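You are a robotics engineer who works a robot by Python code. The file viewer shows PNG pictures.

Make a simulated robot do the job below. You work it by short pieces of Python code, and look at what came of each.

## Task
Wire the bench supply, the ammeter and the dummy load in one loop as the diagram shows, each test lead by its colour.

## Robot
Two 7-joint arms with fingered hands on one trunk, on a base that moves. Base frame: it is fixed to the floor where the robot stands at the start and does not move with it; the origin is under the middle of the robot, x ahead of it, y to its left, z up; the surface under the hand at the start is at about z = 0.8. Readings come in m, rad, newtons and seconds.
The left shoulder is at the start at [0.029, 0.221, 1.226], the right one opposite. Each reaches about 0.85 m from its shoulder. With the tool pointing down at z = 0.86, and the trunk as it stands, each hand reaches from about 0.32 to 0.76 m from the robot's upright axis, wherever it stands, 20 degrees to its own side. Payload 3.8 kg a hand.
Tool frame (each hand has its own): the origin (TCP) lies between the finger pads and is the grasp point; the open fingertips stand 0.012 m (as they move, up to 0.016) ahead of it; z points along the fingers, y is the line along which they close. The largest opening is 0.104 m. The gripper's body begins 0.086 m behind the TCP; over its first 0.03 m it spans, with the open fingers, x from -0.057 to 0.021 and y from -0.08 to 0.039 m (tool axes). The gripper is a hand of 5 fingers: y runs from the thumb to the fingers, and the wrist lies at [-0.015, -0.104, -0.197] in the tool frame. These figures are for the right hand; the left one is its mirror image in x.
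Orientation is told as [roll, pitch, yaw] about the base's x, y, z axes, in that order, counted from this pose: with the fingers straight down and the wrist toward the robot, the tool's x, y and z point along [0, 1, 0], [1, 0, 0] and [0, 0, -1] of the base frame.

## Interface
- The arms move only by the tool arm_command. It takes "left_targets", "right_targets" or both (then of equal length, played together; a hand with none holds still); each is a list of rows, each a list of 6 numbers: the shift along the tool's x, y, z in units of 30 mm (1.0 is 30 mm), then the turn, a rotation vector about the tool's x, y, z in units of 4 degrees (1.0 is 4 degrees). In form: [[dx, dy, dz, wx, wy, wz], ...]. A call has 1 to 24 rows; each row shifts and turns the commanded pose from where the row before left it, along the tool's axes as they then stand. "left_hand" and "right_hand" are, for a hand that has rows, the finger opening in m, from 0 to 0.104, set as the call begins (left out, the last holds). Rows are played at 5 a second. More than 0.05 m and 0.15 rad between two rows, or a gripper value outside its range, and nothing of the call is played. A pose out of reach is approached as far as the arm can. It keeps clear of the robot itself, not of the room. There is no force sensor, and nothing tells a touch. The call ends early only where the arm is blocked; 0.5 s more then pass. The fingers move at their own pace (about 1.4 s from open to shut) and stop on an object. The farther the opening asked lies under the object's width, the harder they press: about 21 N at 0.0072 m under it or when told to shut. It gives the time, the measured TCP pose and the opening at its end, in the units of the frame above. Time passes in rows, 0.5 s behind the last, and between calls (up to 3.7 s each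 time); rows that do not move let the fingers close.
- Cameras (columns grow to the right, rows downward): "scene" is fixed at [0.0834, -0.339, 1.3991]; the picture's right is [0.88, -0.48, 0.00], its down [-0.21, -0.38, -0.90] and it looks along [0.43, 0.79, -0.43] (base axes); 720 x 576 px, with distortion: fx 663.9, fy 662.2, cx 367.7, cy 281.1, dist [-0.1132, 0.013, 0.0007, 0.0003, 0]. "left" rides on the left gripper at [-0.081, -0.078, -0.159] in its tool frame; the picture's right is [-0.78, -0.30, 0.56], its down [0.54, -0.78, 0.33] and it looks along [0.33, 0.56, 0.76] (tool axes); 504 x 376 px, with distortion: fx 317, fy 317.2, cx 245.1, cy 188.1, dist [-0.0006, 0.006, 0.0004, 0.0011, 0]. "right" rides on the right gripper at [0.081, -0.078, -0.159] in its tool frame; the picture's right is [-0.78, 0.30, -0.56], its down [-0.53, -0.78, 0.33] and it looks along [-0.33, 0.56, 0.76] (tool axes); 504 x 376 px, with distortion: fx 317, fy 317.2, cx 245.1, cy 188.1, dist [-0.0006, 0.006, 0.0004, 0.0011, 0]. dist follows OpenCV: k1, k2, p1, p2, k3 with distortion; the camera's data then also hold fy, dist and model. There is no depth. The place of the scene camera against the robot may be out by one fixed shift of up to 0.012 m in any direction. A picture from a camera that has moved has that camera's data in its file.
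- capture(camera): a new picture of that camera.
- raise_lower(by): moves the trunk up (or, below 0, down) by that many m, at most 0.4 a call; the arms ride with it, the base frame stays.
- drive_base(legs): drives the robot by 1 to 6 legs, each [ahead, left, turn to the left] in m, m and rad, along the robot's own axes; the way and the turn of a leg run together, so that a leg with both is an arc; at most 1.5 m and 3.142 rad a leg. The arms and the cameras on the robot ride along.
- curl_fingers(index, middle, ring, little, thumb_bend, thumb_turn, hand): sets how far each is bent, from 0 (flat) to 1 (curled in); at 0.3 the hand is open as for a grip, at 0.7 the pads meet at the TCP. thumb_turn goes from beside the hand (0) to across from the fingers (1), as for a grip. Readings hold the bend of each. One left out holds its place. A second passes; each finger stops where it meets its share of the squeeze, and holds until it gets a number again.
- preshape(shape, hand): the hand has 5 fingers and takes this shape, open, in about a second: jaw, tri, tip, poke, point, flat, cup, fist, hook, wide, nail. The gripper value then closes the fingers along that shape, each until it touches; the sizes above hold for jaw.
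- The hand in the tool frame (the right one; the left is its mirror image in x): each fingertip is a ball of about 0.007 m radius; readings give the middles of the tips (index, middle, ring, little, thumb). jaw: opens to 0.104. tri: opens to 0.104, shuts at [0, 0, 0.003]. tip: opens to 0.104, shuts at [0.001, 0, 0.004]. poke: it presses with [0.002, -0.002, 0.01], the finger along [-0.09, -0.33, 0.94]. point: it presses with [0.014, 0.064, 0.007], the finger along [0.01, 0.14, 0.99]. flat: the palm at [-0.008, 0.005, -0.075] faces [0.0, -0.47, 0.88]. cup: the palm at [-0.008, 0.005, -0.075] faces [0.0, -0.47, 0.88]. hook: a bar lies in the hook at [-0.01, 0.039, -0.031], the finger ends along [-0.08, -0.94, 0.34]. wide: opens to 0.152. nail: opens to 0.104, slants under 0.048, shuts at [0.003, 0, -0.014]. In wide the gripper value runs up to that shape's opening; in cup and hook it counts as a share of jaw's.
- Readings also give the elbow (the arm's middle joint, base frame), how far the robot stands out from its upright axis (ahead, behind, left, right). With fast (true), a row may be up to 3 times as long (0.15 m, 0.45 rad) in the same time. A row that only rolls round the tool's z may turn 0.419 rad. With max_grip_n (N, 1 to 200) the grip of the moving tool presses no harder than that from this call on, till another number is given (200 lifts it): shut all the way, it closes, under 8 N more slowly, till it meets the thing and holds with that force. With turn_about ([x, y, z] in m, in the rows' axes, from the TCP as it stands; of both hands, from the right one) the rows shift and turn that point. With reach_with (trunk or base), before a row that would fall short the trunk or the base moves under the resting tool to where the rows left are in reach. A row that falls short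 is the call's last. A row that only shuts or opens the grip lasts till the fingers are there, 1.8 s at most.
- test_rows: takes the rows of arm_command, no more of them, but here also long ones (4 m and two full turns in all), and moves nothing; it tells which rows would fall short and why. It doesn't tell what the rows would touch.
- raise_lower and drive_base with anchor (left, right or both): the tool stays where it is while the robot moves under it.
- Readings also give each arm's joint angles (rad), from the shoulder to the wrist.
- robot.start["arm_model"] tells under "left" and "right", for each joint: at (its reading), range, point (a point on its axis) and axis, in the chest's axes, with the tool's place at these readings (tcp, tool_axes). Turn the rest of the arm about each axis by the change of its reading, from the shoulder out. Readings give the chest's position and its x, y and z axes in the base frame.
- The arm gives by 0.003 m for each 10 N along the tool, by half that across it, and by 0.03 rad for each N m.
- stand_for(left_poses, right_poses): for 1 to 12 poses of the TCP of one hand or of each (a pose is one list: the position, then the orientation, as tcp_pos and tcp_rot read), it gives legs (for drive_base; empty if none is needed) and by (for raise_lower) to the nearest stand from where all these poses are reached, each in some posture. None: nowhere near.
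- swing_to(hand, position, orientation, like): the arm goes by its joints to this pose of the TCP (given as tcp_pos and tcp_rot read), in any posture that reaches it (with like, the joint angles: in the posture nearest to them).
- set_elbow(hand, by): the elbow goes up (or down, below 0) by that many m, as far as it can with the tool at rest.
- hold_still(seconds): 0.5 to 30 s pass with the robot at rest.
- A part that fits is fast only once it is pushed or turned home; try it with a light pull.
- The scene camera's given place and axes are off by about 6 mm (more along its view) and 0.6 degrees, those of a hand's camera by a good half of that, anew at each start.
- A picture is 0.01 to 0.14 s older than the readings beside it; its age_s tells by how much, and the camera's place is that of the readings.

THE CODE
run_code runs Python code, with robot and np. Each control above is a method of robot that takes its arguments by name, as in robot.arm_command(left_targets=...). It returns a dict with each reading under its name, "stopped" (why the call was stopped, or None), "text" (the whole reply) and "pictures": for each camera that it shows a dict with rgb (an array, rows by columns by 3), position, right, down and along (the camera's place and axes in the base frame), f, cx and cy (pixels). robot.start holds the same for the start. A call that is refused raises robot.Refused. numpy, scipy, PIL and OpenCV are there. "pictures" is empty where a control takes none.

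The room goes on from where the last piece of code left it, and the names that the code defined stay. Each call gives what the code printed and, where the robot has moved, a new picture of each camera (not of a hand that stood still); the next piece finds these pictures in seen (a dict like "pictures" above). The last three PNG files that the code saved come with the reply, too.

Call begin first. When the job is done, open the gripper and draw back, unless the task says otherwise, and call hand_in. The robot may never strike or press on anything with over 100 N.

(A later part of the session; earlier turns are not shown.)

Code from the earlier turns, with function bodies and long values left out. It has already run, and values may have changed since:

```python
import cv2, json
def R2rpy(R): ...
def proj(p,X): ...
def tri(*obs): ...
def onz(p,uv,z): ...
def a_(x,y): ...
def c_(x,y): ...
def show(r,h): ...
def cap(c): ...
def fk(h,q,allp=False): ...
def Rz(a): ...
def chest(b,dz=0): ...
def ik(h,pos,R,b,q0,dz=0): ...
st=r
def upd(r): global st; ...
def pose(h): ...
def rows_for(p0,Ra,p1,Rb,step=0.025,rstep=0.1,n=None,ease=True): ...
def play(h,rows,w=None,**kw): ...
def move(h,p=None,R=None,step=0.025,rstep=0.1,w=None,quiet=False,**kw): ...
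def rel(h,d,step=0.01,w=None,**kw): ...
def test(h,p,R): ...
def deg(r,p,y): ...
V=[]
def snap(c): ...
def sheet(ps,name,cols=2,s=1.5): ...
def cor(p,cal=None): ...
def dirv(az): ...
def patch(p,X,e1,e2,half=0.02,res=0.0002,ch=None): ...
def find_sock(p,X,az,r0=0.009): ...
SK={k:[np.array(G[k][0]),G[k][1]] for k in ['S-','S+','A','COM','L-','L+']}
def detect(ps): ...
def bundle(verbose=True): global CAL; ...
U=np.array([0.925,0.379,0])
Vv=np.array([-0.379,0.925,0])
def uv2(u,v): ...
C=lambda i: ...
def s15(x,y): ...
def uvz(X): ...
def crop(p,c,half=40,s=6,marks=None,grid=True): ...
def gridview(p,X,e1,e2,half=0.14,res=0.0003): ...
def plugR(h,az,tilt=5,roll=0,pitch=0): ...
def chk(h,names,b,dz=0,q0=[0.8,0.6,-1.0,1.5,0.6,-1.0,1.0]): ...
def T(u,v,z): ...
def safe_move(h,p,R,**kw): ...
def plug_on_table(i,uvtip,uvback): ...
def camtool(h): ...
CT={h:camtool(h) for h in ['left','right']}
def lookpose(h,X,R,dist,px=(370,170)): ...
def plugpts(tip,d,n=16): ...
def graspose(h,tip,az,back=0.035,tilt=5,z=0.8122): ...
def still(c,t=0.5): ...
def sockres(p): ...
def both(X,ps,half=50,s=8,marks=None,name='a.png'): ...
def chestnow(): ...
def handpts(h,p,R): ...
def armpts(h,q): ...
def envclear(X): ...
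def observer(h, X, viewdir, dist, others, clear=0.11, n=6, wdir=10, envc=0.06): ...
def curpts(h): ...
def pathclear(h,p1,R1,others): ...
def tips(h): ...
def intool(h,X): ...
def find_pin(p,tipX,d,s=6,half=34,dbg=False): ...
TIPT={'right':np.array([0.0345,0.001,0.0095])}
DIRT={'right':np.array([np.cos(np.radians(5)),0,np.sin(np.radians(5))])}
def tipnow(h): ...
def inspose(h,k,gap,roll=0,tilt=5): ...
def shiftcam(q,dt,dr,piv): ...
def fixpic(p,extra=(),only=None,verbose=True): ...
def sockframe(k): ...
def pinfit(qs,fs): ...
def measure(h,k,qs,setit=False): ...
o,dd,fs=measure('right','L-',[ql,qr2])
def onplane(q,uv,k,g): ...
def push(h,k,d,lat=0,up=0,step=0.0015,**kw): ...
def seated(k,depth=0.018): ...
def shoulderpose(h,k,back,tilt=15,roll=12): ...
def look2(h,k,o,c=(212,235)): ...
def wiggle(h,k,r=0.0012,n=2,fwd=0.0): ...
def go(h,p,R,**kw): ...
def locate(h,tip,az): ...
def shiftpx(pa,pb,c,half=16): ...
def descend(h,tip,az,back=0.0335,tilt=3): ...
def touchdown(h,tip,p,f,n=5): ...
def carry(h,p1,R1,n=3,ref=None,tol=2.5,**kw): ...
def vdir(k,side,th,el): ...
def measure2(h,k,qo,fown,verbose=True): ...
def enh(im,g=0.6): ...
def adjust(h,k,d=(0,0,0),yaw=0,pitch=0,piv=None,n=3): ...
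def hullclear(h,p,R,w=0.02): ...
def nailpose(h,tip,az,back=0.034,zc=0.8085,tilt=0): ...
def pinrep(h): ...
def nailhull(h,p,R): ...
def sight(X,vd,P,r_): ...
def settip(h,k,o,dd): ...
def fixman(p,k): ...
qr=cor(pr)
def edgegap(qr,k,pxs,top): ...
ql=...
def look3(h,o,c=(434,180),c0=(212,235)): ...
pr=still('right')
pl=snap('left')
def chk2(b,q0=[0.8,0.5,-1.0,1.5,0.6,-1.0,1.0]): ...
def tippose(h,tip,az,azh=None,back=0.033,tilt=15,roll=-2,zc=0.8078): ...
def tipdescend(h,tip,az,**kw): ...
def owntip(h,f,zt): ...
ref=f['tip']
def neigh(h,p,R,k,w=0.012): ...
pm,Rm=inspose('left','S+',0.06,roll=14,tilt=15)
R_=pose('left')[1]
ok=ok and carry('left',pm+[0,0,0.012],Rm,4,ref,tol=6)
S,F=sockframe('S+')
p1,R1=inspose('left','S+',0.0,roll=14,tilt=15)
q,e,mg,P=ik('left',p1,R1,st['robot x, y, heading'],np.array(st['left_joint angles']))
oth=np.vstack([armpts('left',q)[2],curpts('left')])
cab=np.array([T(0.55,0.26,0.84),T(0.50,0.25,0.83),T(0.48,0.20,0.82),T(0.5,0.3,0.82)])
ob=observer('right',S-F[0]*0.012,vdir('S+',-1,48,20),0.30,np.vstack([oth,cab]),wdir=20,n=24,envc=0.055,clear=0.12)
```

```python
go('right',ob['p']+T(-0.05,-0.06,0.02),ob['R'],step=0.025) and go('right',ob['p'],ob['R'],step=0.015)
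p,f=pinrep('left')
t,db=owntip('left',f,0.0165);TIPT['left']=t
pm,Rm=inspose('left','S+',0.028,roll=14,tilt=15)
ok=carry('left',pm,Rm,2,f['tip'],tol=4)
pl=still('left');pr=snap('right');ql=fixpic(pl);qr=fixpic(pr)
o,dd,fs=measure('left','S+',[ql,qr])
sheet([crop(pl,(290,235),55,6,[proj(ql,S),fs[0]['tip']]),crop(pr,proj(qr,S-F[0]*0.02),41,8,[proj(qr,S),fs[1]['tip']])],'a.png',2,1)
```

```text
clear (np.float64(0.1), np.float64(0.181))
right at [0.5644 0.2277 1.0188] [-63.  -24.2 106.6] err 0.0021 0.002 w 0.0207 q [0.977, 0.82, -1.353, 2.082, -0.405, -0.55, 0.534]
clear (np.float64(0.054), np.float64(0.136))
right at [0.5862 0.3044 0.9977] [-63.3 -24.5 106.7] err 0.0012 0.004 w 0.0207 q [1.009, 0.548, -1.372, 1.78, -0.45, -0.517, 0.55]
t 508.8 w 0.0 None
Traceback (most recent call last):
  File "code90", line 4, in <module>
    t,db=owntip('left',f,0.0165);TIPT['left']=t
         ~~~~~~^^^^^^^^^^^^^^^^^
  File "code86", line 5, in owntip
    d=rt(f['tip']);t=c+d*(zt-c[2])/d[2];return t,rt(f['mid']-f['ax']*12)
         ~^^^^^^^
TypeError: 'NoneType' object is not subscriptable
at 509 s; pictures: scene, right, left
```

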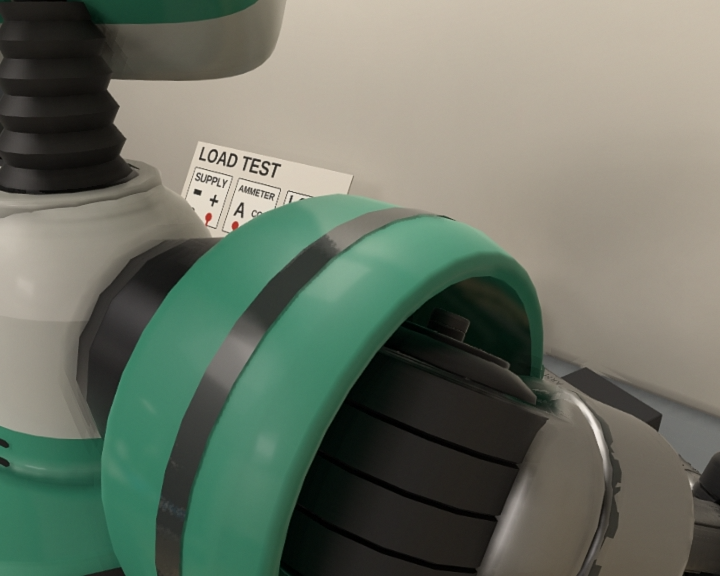

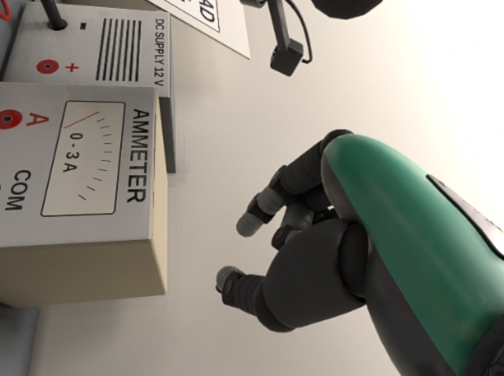

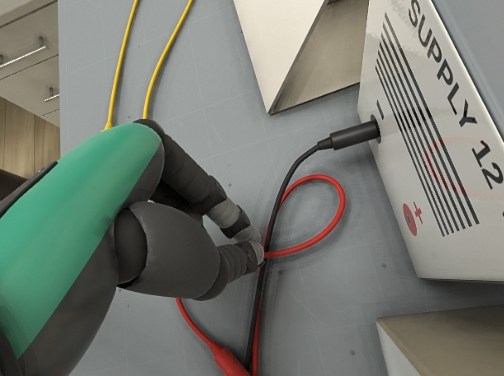

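```python
go('right',T(0.52,-0.15,1.02),deg(-30,-25,70),step=0.025)
rel('left',T(-0.03,0,0.06),step=0.015)
safe_move('left',T(0.52,0.33,0.97),deg(0,10,60),w=0.03)
p=still('left');ql=fixpic(p)
def topview(q,u0,v0,half=0.16,res=0.0004,z=0.803):
    im=np.ascontiguousarray(patch(q,T(u0,v0,z),-Vv,-U,half,res));n=im.shape[0]//2
    for g in np.arange(-1,1,0.05):
        k=int(round(n-(g-v0)/res))
        if 0<=k<2*n: cv2.line(im,(k,0),(k,10),(0,255,255),1);cv2.putText(im,'%.2f'%g,(k-15,24),0,0.45,(0,255,255),1)
        k=int(round(n-(g-u0)/res))
        if 0<=k<2*n: cv2.line(im,(0,k),(10,k),(0,255,255),1);cv2.putText(im,'%.2f'%g,(12,k+4),0,0.45,(0,255,255),1)
    return im
sheet([topview(ql,0.57,0.2,0.18)],'a.png',1,1)
```

```text
clear (np.float64(0.053), np.float64(0.136))
NOT MOVED right hand would fall short: row 20 (row 20: joint 4 at its end (1 is at the shoulder); short by 0.01 m and 0.017 rad; the last pose is in reach with the trunk moved by 0.05 m; with reach_with the robot looks for a place from which the rows are in reach)
right fingertips at the last pose, as now bent (base frame): [[0.546, 0.073, 1.025], [0.515, 0.041, 1.059], [0.522, 0.029, 1.072], [0.525, 0.021,
left moved [-0.0275 -0.0118  0.0615] asked [-0.0278 -0.0114  0.06  ] w 0.0
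left at [0.3564 0.5039 0.9681] [ 0.1 10.1 59.9] err 0.0025 0.004 w 0.0305 q [0.614, 1.243, -0.567, 2.101, 0.873, -1.597, 1.299]
fix left 2 [ 0.3 -0.3 -1.  -0.2  0.5 -0.5] res 0.8
at 514 s; pictures: scene, left, a.png
```

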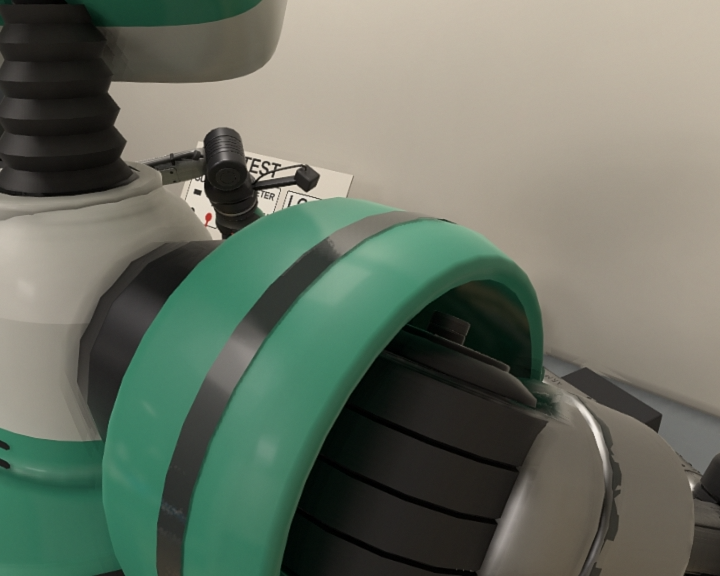

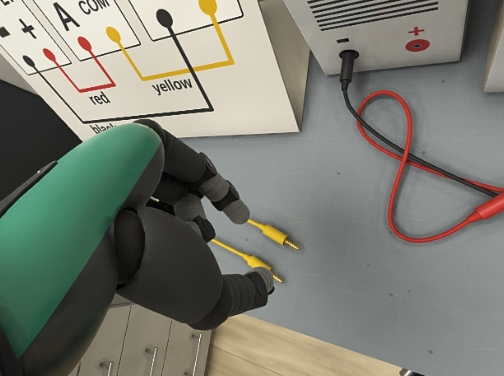

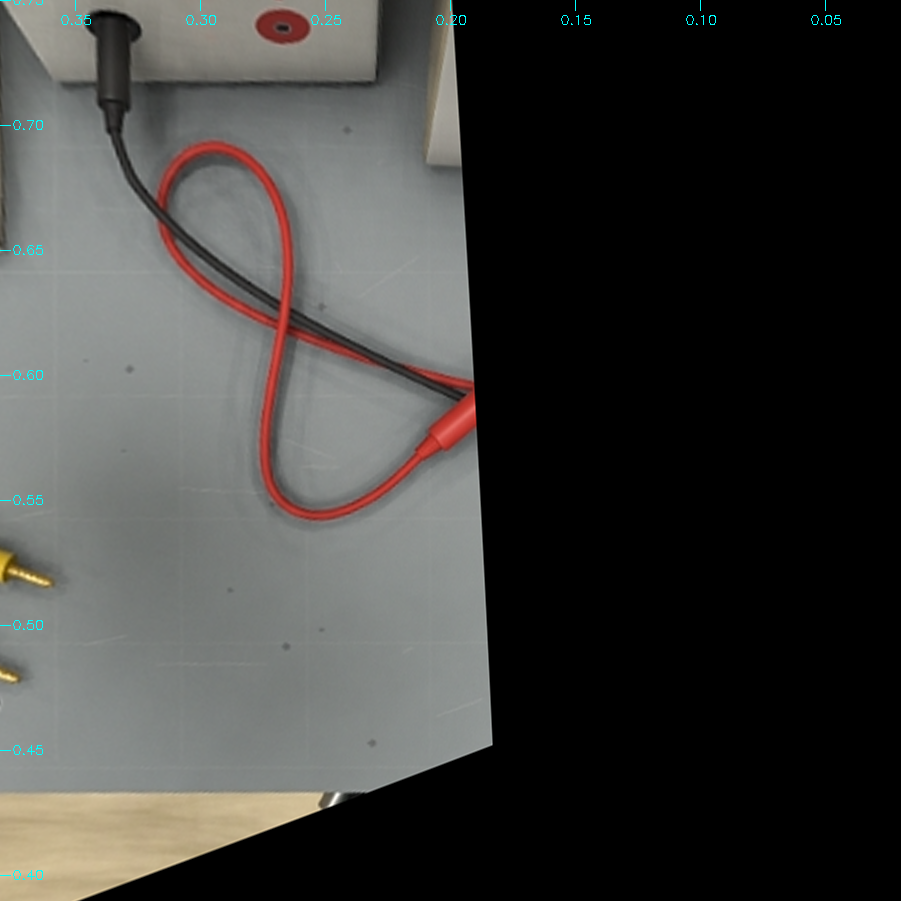

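```python
go('right',T(0.60,-0.14,1.03),deg(-45,-25,85),step=0.025)
safe_move('left',T(0.55,0.25,0.90),deg(0,10,50))
p1_=still('left');q1=fixpic(p1_)
safe_move('left',T(0.56,0.22,0.88),deg(0,-10,75))
p2_=still('left');q2=fixpic(p2_)
sheet([topview(q1,0.58,0.17,0.10,0.00025),topview(q2,0.58,0.17,0.10,0.00025)],'a.png',2,1);sheet([p1_,p2_],'b.png',2,1.6)
```

```text
clear (np.float64(0.053), np.float64(0.203))
right at [0.6087 0.0971 1.031 ] [-45.  -25.2  85.1] err 0.0014 0.004 w 0.0207 q [1.056, 1.208, -1.293, 2.272, 0.016, -0.6, 0.602]
left at [0.413  0.4394 0.9004] [-0.2 10.1 49.7] err 0.0011 0.006 w 0.0305 q [0.665, 0.97, -0.766, 1.993, 0.651, -1.545, 1.23]
fix left 3 [ 0.9  0.1 -0.3  0.  -0.  -0.6] res 0.3
left at [0.437  0.4154 0.882 ] [-0.1 -9.9 75.3] err 0.0031 0.006 w 0.0305 q [0.686, 0.681, -0.977, 1.927, 0.068, -1.894, 1.707]
fix left 3 [-0.3 -0.6 -0.1  0.1  0.1 -0.1] res 0.2
at 520 s; pictures: scene, right, left, a.png, b.png
```

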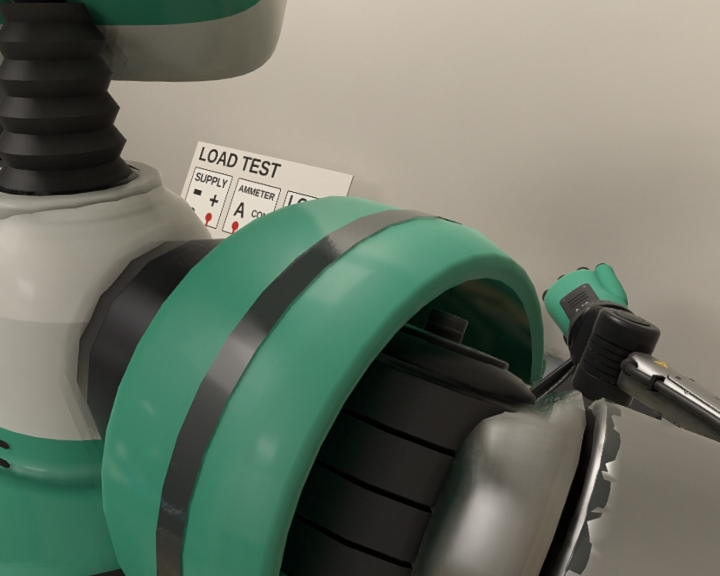

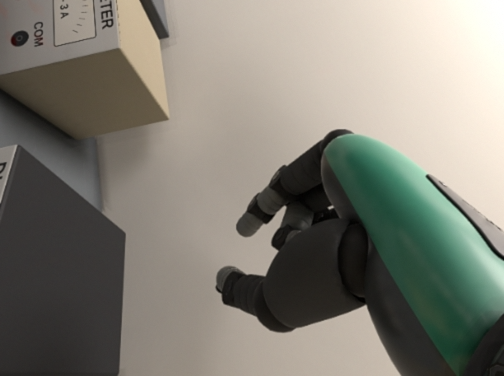

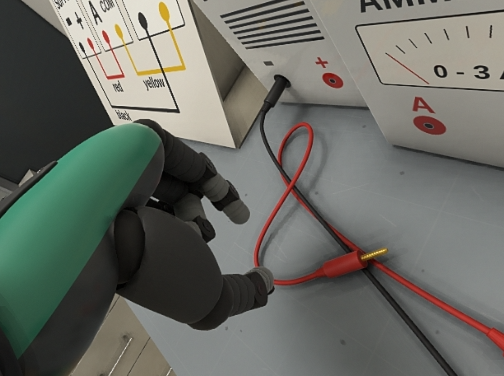

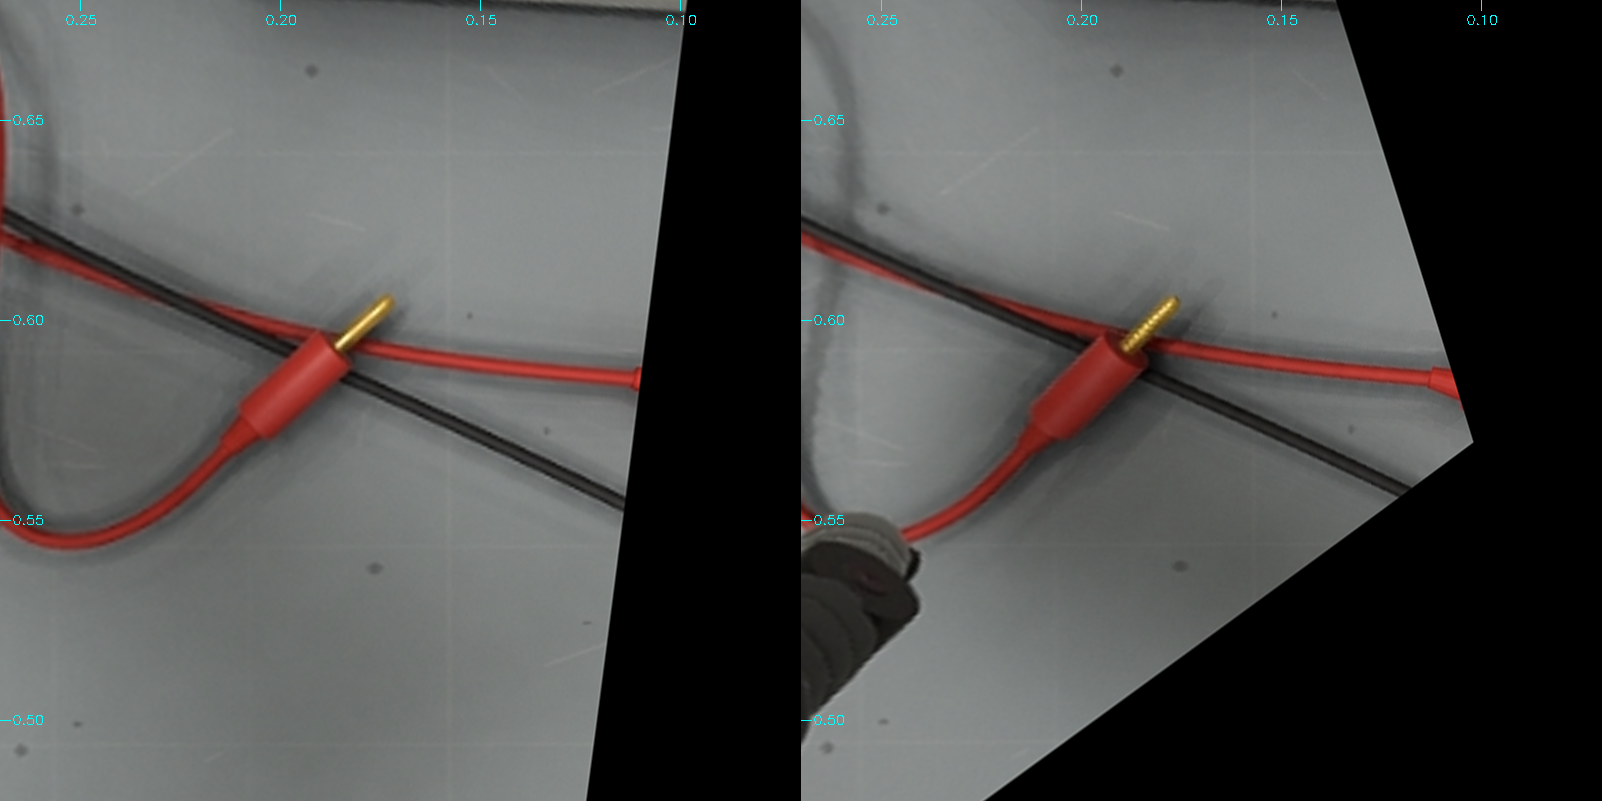

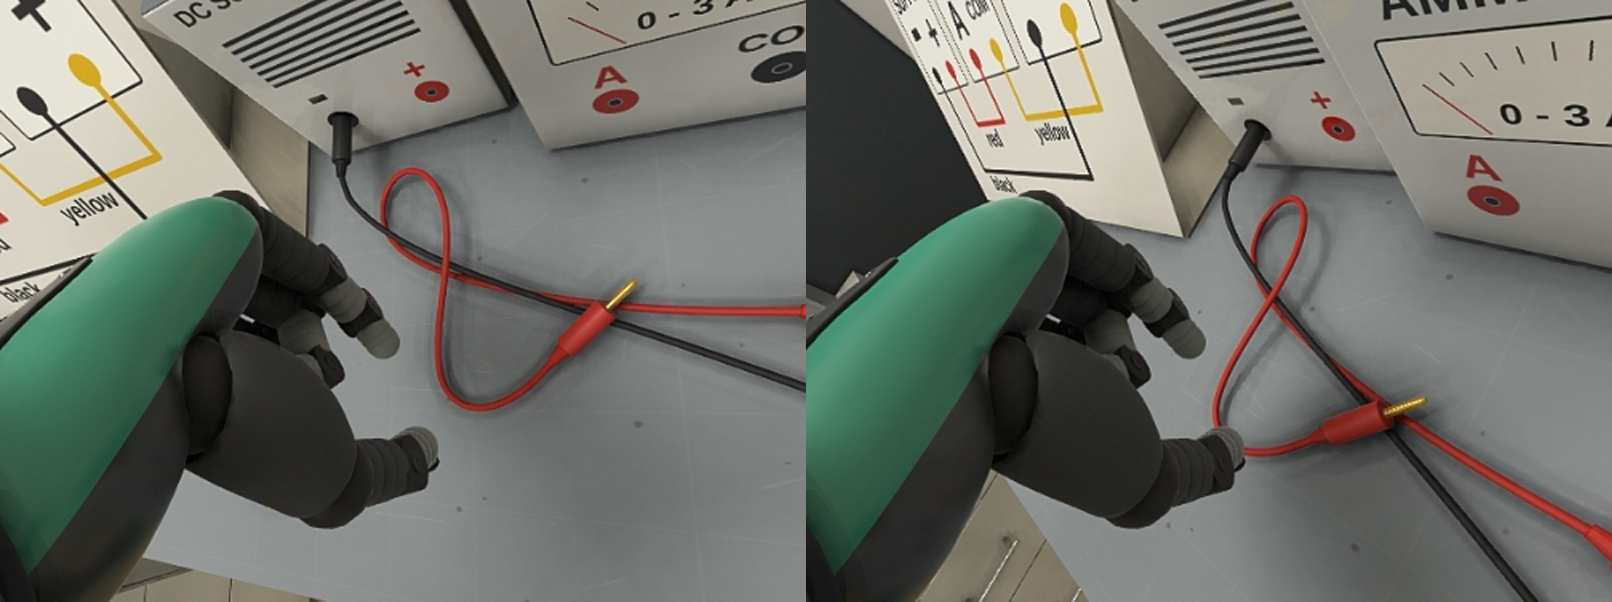

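```python
g=T(0.603,0.175,0.812);dg=T(0.7,-0.7,0.15)
fs=[find_pin(q,g,dg) for q in (q1,q2)];X,d,e=pinfit([q1,q2],fs);d*=np.sign(d@dg);print(uvz(X),uvz(d),e)
print(fs)
Xb,e=tri((q1,(350.3,218.3)),(q2,(325.5,268.5)));print(uvz(Xb),e,np.linalg.norm(Xb-X))
sheet([crop(V[q['id']],proj(q,X-d*0.025),45,8,proj(q,plugpts(X,d))) for q in (q1,q2)],'a.png',2,1)
```

```text
[0.6025 0.1713 0.8138] [ 0.6344 -0.7608  0.1338] [0.0002 0.0002]
[{'tip': array([397.0192, 175.0273]), 'base': array([378.7554, 192.2325]), 'mid': array([387.9101, 183.6084]), 'ax': array([ 0.7279, -0.6857]), 'w': np.float64(5.759297469145296)}, {'tip': array([387.2817, 249.3569]), 'base': array([360.7255, 257.8286]), 'mid': array([374.1857, 253.5347]), 'ax': array([ 0.9527, -0.3039]), 'w': np.float64(6.326697831292655)}]
[0.5736 0.2085 0.8038] [0.0006 0.0006] 0.048194427581982405
at 520 s; pictures: a.png
```

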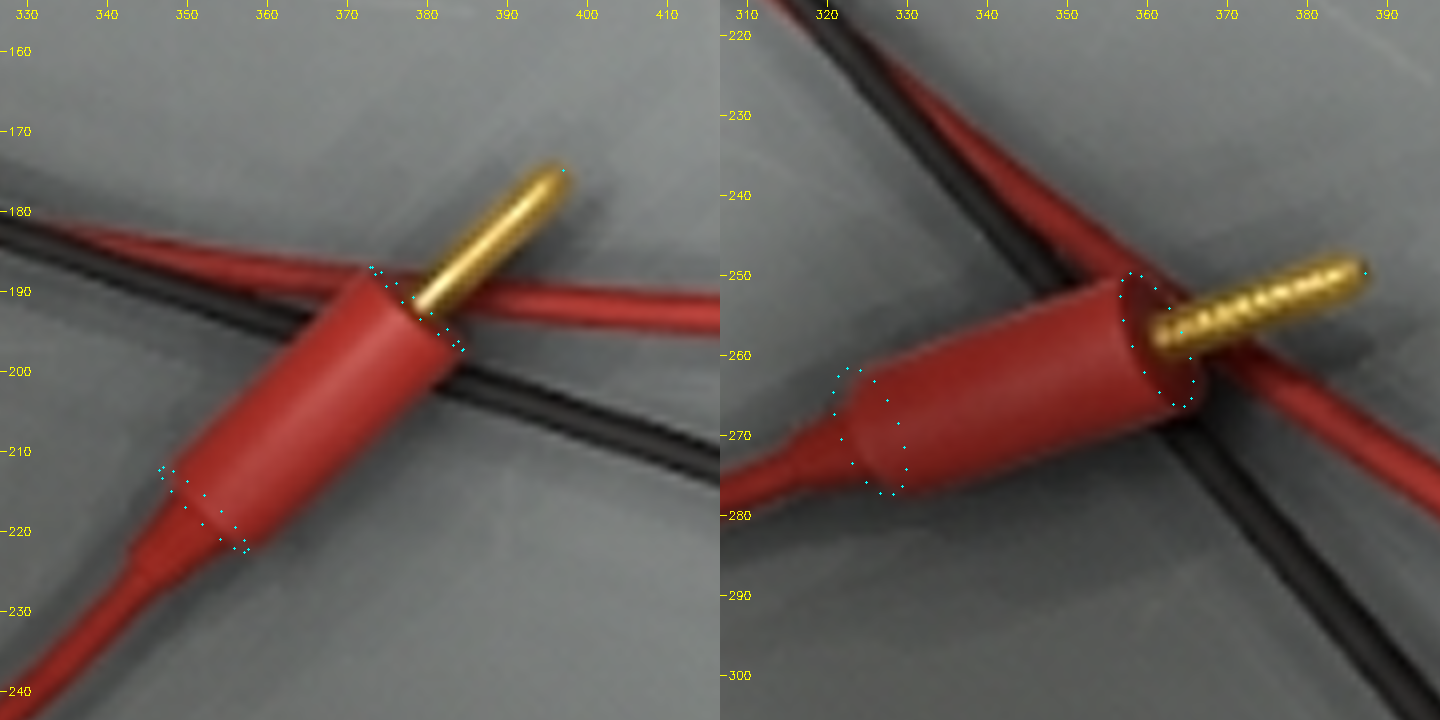

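```python
def locate2(h,tip,d):
    p=still(h);q=cor(p);q['fixed']=0;f=find_pin(q,tip,d);t=onz(q,f['tip'],tip[2]);print('tip',uvz(t),'px',f['tip'].round(1),'tool',intool(h,t));return t,p,f
tip=X.copy();az=np.degrees(np.arctan2(d[1],d[0]))-0.5;dpl=dirv(az)*np.cos(np.radians(9))+[0,0,np.sin(np.radians(9))];print(az)
upd(robot.preshape(shape='nail',hand='left'));play('left',[[0]*6]*6,0.021);show(st,'left')
fingerhull=lambda h,p,R,w=0:nailhull(h,p,R)
gp,gR=nailpose('left',tip,az,back=0.0375,tilt=12);print(hullclear('left',gp,gR))
safe_move('left',gp+[0,0,0.05],gR) and move('left',gp+[0,0,0.016],gR,step=0.01)
tip,p,f=locate2('left',tip,dpl)
gp,gR=nailpose('left',tip,az,back=0.0375,tilt=12);rel('left',gp+[0,0,0.004]-pose('left')[0],step=0.004)
tip,p,f=locate2('left',tip,dpl);print(tips('left')[[0,4]][:,2],intool('left',tip-dpl*0.038))
sheet([crop(p,(260,235),60,7)],'a.png',1,1)
```

```text
-28.3952592290927
523.8 None left [0.4366, 0.4156, 0.8819] [0.001, -0.169, 1.312] 0.0214 nail [0.72, 0.93, 0.95, 0.96, 0.5, 1.0]
   tips [[-0.0032, 0.0177, -0.0134], [0.0078, -0.003, -0.0468], [0.0251, -0.0071, -0.0553], [0.0358, -0.0083, -0.0612], [-0.0014, -0.0177, -0.0149]]
(array([ 88.,  75.,  64.,  74.,  83.,  96., 112., 103., 113., 122., 127., 127., 117., 133., 117., 145.]), array([  1.,   7.,  24.,  62.,  11.,  13.,  19.,   1.,   0.,  -1.,  19.,  34.,  61.,  88., 164., 160.]))
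left at [0.4595 0.4065 0.8416] [-11.6  -0.2  61.5] err 0.0024 0.008 w 0.0214 q [0.585, 0.824, -0.913, 1.932, 0.241, -1.408, 1.665]
left at [0.4602 0.4043 0.8107] [-12.2  -0.2  61.5] err 0.0016 0.005 w 0.0214 q [0.546, 0.794, -0.934, 1.864, 0.185, -1.335, 1.691]
tip [0.6026 0.17   0.8138] px [298.9 212.5] tool [-0.0381 -0.0004  0.0051]
left moved [ 0.0011  0.0005 -0.0136] asked [ 0.0009 -0.0001 -0.013 ] w 0.0214
tip [0.602  0.1693 0.8138] px [292.5 204.8] tool [-0.0405 -0.0022 -0.0082]
[0.811 0.812] [-0.0026 -0.0023 -0.0104]
at 528 s; pictures: scene, left, a.png
```

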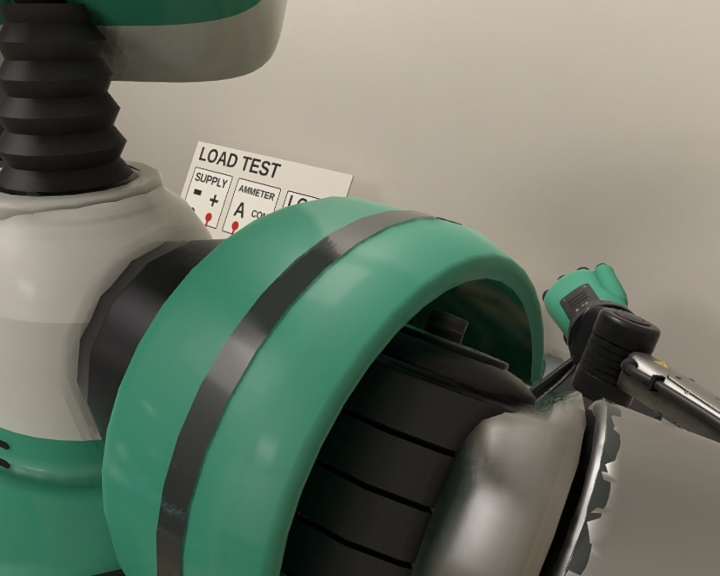

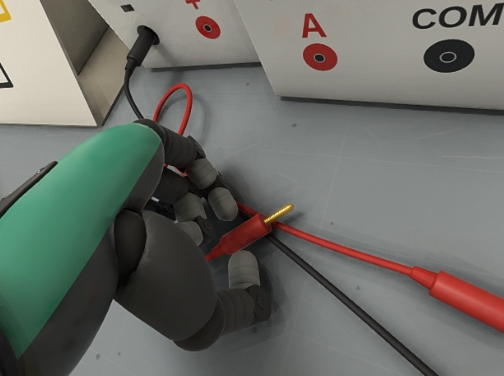

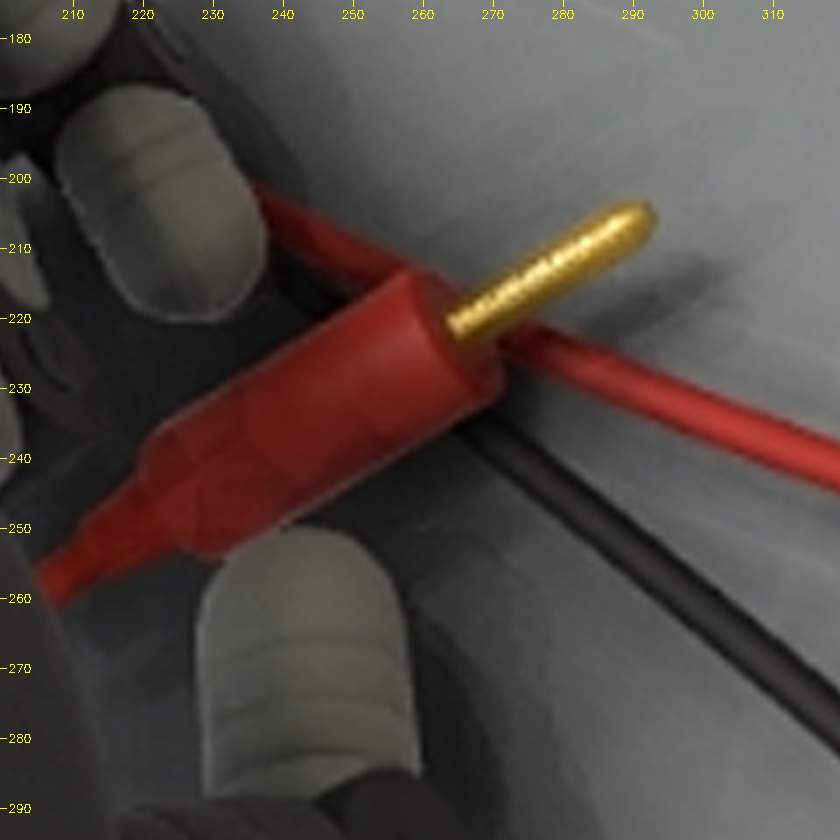

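```python
rel('left',-pose('left')[1][:,1]*0.0018+[0,0,-0.002],step=0.002)
rel('left',[0,0,-0.003],step=0.001);print(tips('left')[[0,4],2],st['left_fingertips'])
cs=[crop(still('left'),(255,230),50,5)]
play('left',[[0]*6]*8,0.0,max_grip_n=5);show(st,'left');cs.append(crop(still('left'),(255,230),50,5))
rel('left',[0,0,0.016],step=0.008)
TIPT['left']=np.array([-0.0405,-0.0005,-0.0115]);DIRT['left']=np.array([-0.998,0,0.05])
p,f=pinrep('left');cs.append(crop(p,(255,230),50,5))
for i in range(2): upd(robot.hold_still(seconds=6));p,f=pinrep('left')
cs.append(crop(p,(255,230),50,5));show(st,'left')
sheet(cs,'a.png',4,1)
```

```text
left moved [ 0.0004 -0.0013 -0.0017] asked [-0.0009 -0.0016 -0.002 ] w 0.0217
left moved [ 0.0002  0.0006 -0.0002] asked [ 0.     0.    -0.003] w 0.0211
[0.8092 0.81  ] [[-0.0032, 0.0177, -0.0134], [0.0078, -0.003, -0.0468], [0.0251, -0.0071, -0.0553], [0.0358, -0.0083, -0.0612], [-0.0014, -0.0177, -0.0149]]
534.6 None left [0.4605, 0.4043, 0.7929] [-0.215, -0.007, 1.078] 0.0152 nail [0.73, 0.99, 1.0, 1.0, 0.5, 1.0]
   tips [[-0.0032, 0.0156, -0.0146], [0.008, -0.0043, -0.0555], [0.0251, -0.0078, -0.0632], [0.036, -0.0071, -0.0685], [-0.0026, -0.0094, -0.0168]]
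left moved [-0.0004 -0.0016  0.0153] asked [0.    0.    0.016] w 0.013
t 536.2 w 0.013 (array([289.52, 197.15]), array([261. , 214.4]), np.float64(148.8))
t 542.2 w 0.0112 (array([289.66, 196.23]), array([261.52, 213.74]), np.float64(148.1))
t 548.2 w 0.0108 (array([291.66, 200.73]), array([262.3 , 216.32]), np.float64(152.0))
548.2 None left [0.46, 0.4029, 0.8083] [-0.216, -0.002, 1.074] 0.0108 nail [0.73, 1.0, 1.0, 1.0, 0.5, 1.0]
   tips [[-0.0045, 0.0138, -0.0134], [0.0083, -0.0026, -0.057], [0.0244, -0.0034, -0.0638], [0.0354, -0.0065, -0.069], [-0.0027, -0.0088, -0.015]]
at 548 s; pictures: scene, left, a.png
```

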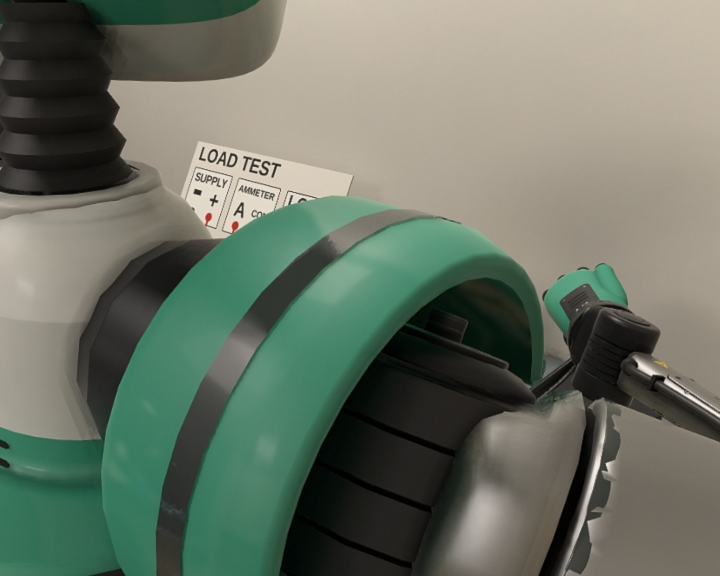

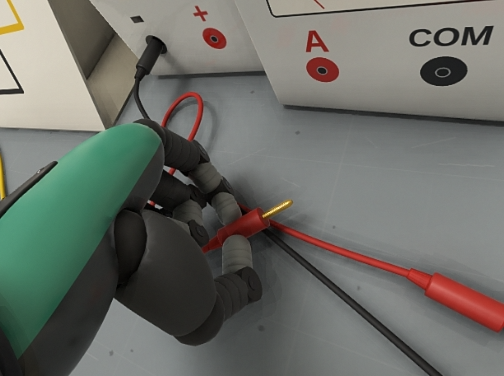

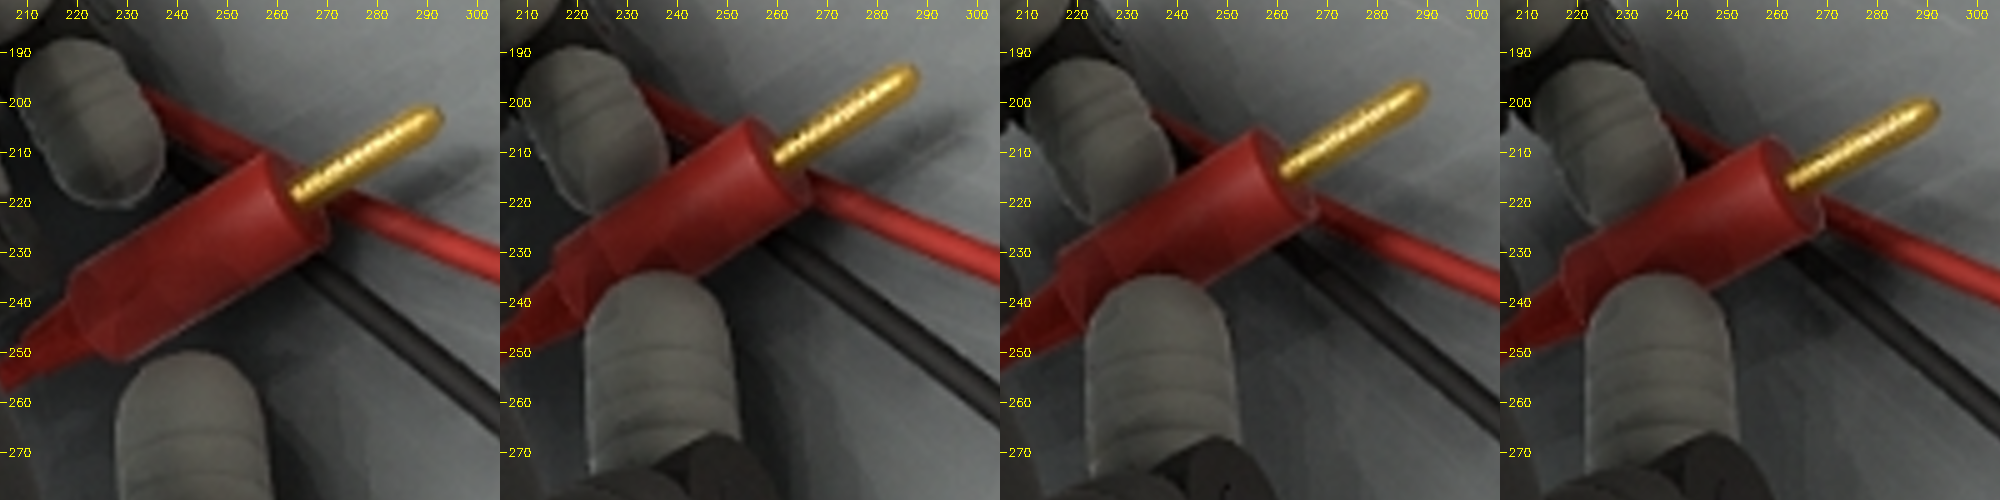

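```python
rel('left',[0,0,0.024],step=0.008)
upd(robot.hold_still(seconds=4));p,f=pinrep('left')
t,db=owntip('left',f,-0.0125);c=CT['left'][0];b_2=c+db*(-0.0133-c[2])/db[2];d=t-b_2;d/=np.linalg.norm(d);print(t,d)
TIPT['left']=t;DIRT['left']=d
for roll in (8,12,16):
    p1,R1=inspose('left','S+',-0.012,roll=roll,tilt=3);print(roll,hullclear('left',p1,R1,0.015)[0],neigh('left',p1,R1,'S-'),np.degrees(R2rpy(R1)).round(0))
    P,r_=fingerhull('left',*inspose('left','S+',0.0,roll=roll,tilt=3),0.011)
    for el in (0,10,20,30,40): print('  ',el,[round(sight(SK['S+'][0],vdir('S+',-1,th,el),P,r_)*1000) for th in (25,30,40,45,50,55,60,65)])
sheet([p],'a.png',1,2)
```

```text
left moved [ 0.0005 -0.0005  0.0239] asked [0.    0.    0.024] w 0.0102
t 553.2 w 0.0094 (array([290.22, 197.71]), array([261.77, 214.67]), np.float64(149.2))
[-0.0398 -0.0002 -0.0125] [-0.9987 -0.0017  0.0506]
8 [18. 15. 12.  9. 29. 47. 64. 17. 20. 11. 10.  9.  8. -1. 49. 49.] 0.0089 [ -3.   8. 112.]
   0 [-3, -4, -3, 0, 3, 8, 12, 16]
   10 [-2, -4, -5, -2, 2, 7, 11, 15]
   20 [4, 2, -4, -2, 2, 7, 11, 15]
   30 [5, 1, -4, -2, 2, 6, 10, 14]
   40 [3, -1, -10, -7, -3, 2, 6, 11]
12 [18. 15. 12.  9. 29. 47. 64. 17. 20. 11. 12. 12.  8.  6. 49. 50.] 0.0056 [ -3.  12. 113.]
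   0 [-2, -3, -1, 1, 5, 9, 13, 17]
   10 [-4, -5, -7, -2, 2, 7, 11, 15]
   20 [3, 2, -1, 1, 5, 9, 13, 17]
   30 [3, -1, -6, -2, 2, 7, 11, 15]
   40 [1, -3, -8, -5, 0, 4, 8, 12]
16 [18. 15. 12.  9. 29. 47. 64. 17. 20. 12. 14. 15.  8. 14. 51. 52.] 0.0024 [ -3.  16. 113.]
   0 [-1, -1, 2, 4, 7, 10, 14, 18]
   10 [-5, -6, -6, -2, 3, 7, 12, 16]
   20 [2, 1, -1, 2, 5, 9, 13, 17]
   30 [1, -3, -6, -1, 3, 8, 12, 16]
   40 [-1, -4, -5, -1, 3, 7, 11, 15]
at 553 s; pictures: scene, left, a.png
```

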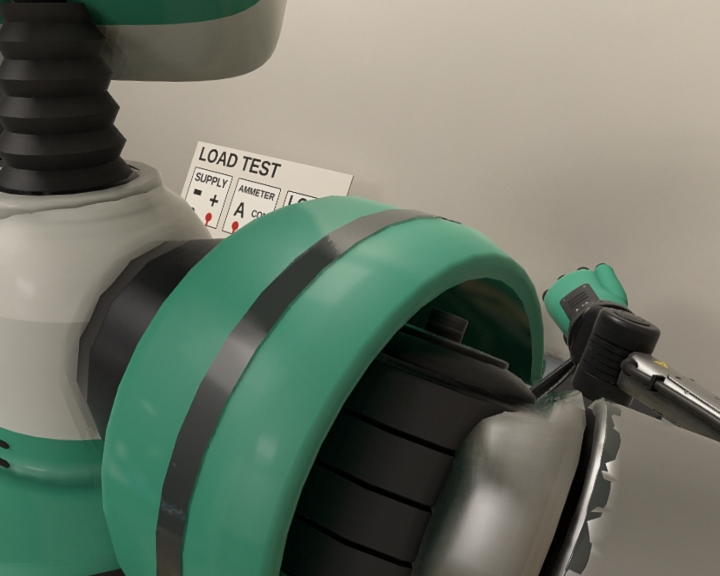

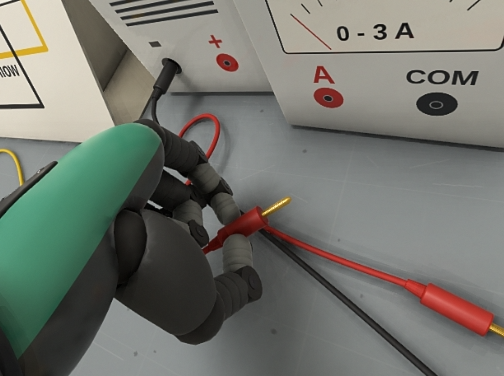

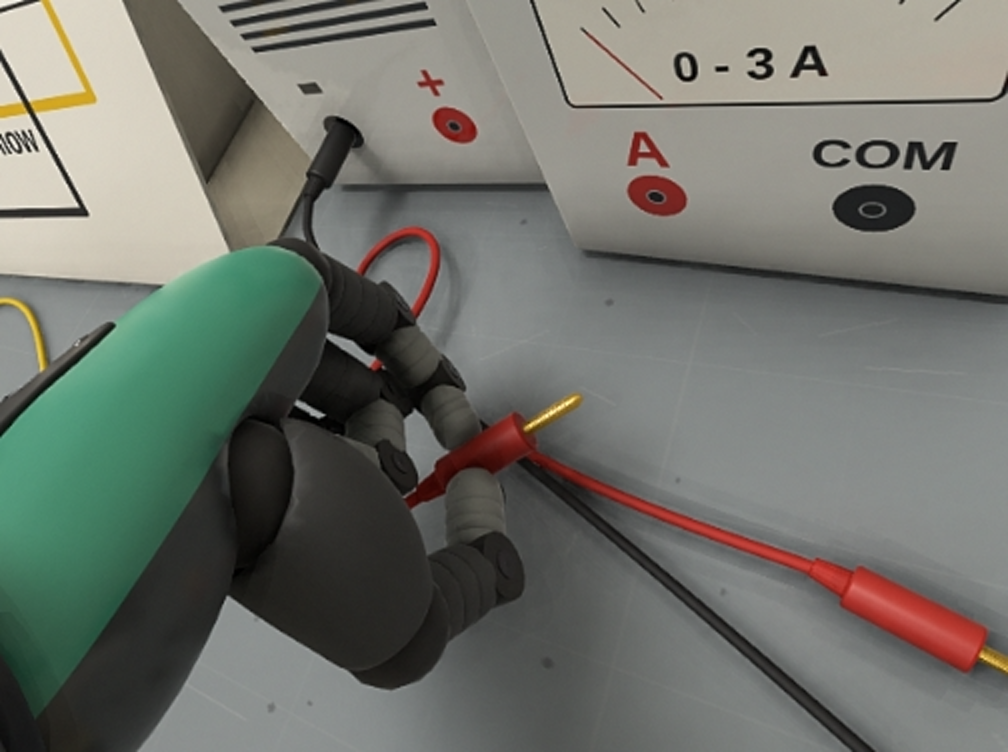

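```python
pm,Rm=inspose('left','S+',0.05,roll=13,tilt=3)
ok=carry('left',pm+[0,0,0.01],Rm,4,f['tip'],tol=7)
S,F=sockframe('S+');p1,R1=inspose('left','S+',0.0,roll=13,tilt=3)
q,e,mg,P=ik('left',p1,R1,st['robot x, y, heading'],np.array(st['left_joint angles']));oth=np.vstack([armpts('left',q)[2],curpts('left')])
ob=observer('right',S-F[0]*0.018,vdir('S+',-1,58,20),0.31,np.vstack([oth,cab]),wdir=30,n=10,envc=0.05,clear=0.115)
print(test('right',ob['p'],ob['R'])[:300],pathclear('right',ob['p'],ob['R'],oth))
```

```text
leg 1 [0.591 0.215 0.834] w 0.0094 (array([290.3, 197.9]), array([ 0.86, -0.51]))
  leg 2 [0.601 0.229 0.833] w 0.0094 (array([290.4, 197.9]), array([ 0.86, -0.51]))
  leg 3 [0.614 0.243 0.835] w 0.0094 (array([290.3, 197.9]), array([ 0.86, -0.51]))
  leg 4 [0.626 0.261 0.837] w 0.0094 (array([290.6, 197.9]), array([ 0.86, -0.51]))
cost 1.66 tcp [0.692 0.067 0.996] rpy [-65. -23. 118.] cam [ 0.524 -0.018  0.961] D 0.352 px [43. 56.] env 0.049 oth 0.114 dir [-0.49 -0.8   0.34] q [ 1.04  0.51 -1.31  1.57 -0.31 -0.15  0.39]
every row is in reach
right fingertips at the last pose, as now bent (base frame): [[0.609, 0.34, 1.002], [0.587, 0.292, 1.021], [0.591, 0.284, 1.036], [0.593, 0.278, 1.048], [0.624, 0.31, 0.988]] (np.float64(0.049), np.float64(0.114))
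at 558 s; pictures: scene, left
```

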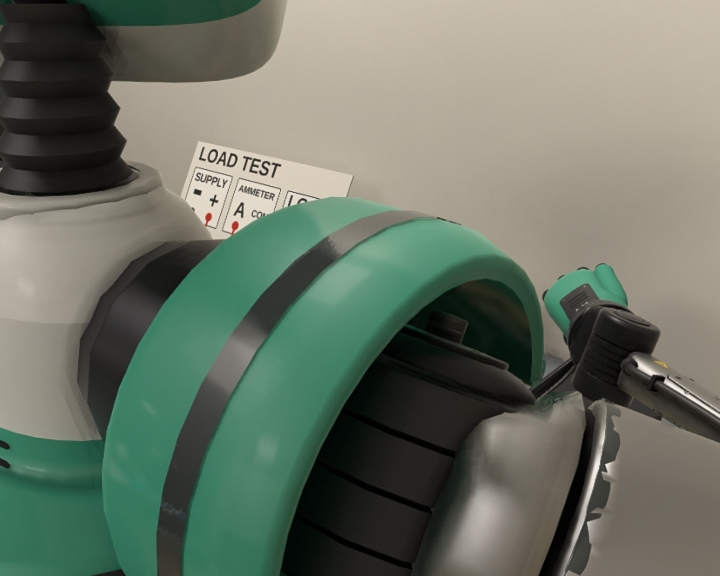

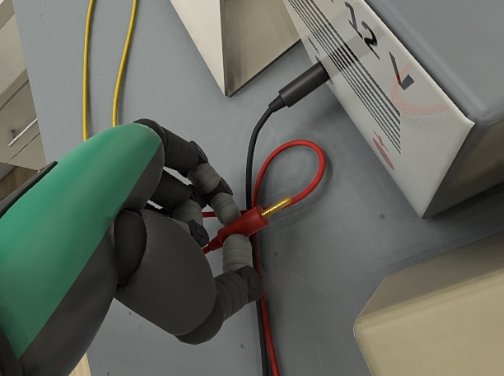

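```python
go('right',ob['p']+[0,0,0.005],ob['R'],step=0.02)
pm,Rm=inspose('left','S+',0.032,roll=13,tilt=3)
ok=carry('left',pm,Rm,1,f['tip'],tol=7)
pl=still('left');pr=snap('right');ql=fixpic(pl);qr=fixpic(pr)
o,dd,fs=measure('left','S+',[ql,qr]);print(fs[0])
sheet([crop(pl,(290,215),55,6,[proj(ql,S),fs[0]['tip']]),crop(pr,proj(qr,S-F[0]*0.02),41,8,[proj(qr,S),fs[1]['tip']])],'a.png',2,1)
```

```text
clear (np.float64(0.054), np.float64(0.129))
right at [0.6142 0.3228 1.0014] [-64.1 -23.  117.7] err 0.0020 0.008 w 0.0207 q [1.066, 0.525, -1.332, 1.593, -0.298, -0.168, 0.41]
  leg 1 [0.645 0.261 0.826] w 0.0094 (array([290.6, 197.8]), array([ 0.86, -0.51]))
fix right 1 [-0.  -0.1 -0.4 -0.3 -0.1  0.1] res 0.1
tip mm (fwd,left,up) [-31.22   2.69  -4.65] dir yaw 1.5 pitch -1.9 ray miss [0.72 0.72] tool [-0.0401  0.0024 -0.0089] [-0.9964  0.0264  0.08  ]
{'tip': array([290.674, 197.728]), 'base': array([262.2145, 215.0162]), 'mid': array([276.2247, 206.5055]), 'ax': array([ 0.8547, -0.5192]), 'w': np.float64(7.642321475721475)}
at 562 s; pictures: scene, right, left, a.png
```

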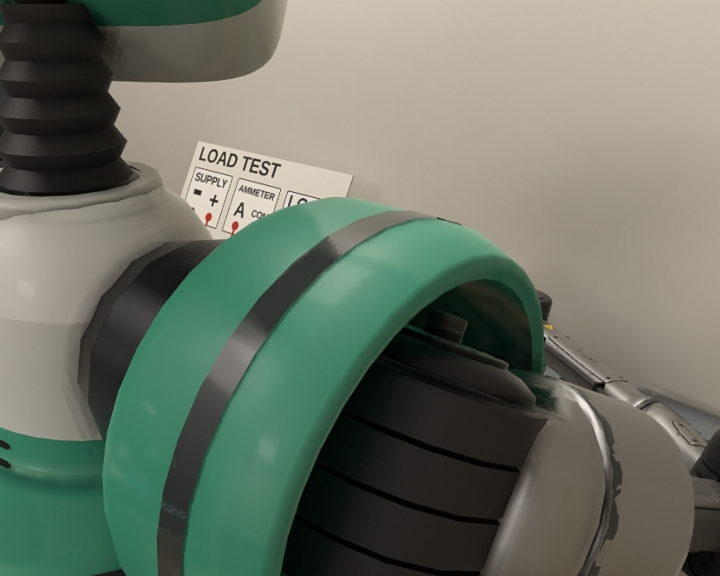

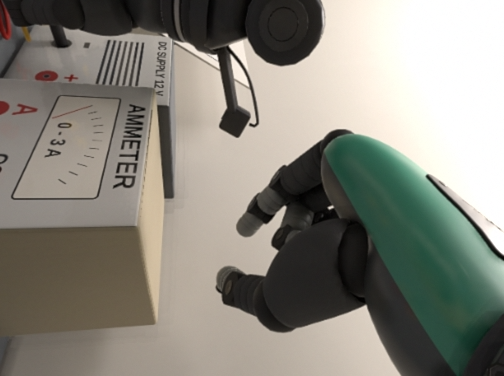

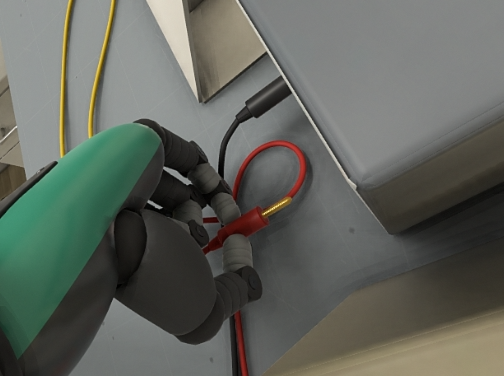

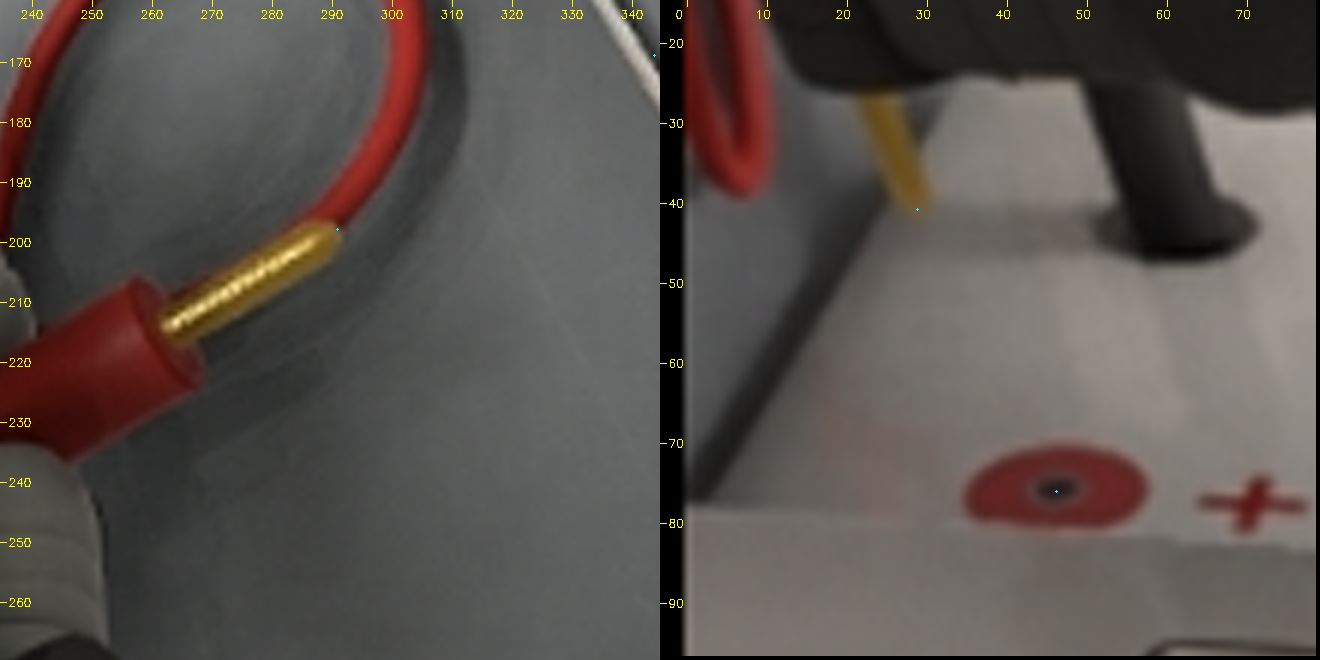

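```python
Sm,_=sockframe('S-');cornR=S-F[1]*0.0336+F[2]*0.113
sheet([crop(pl,proj(ql,cornR),25,12,[proj(ql,cornR),proj(ql,cornR+F[1]*0.003)]),crop(pl,proj(ql,Sm-F[0]*0.02),33,9,proj(ql,seated('S-')))],'a.png',2,1)
```

```text
at 562 s; pictures: a.png
```

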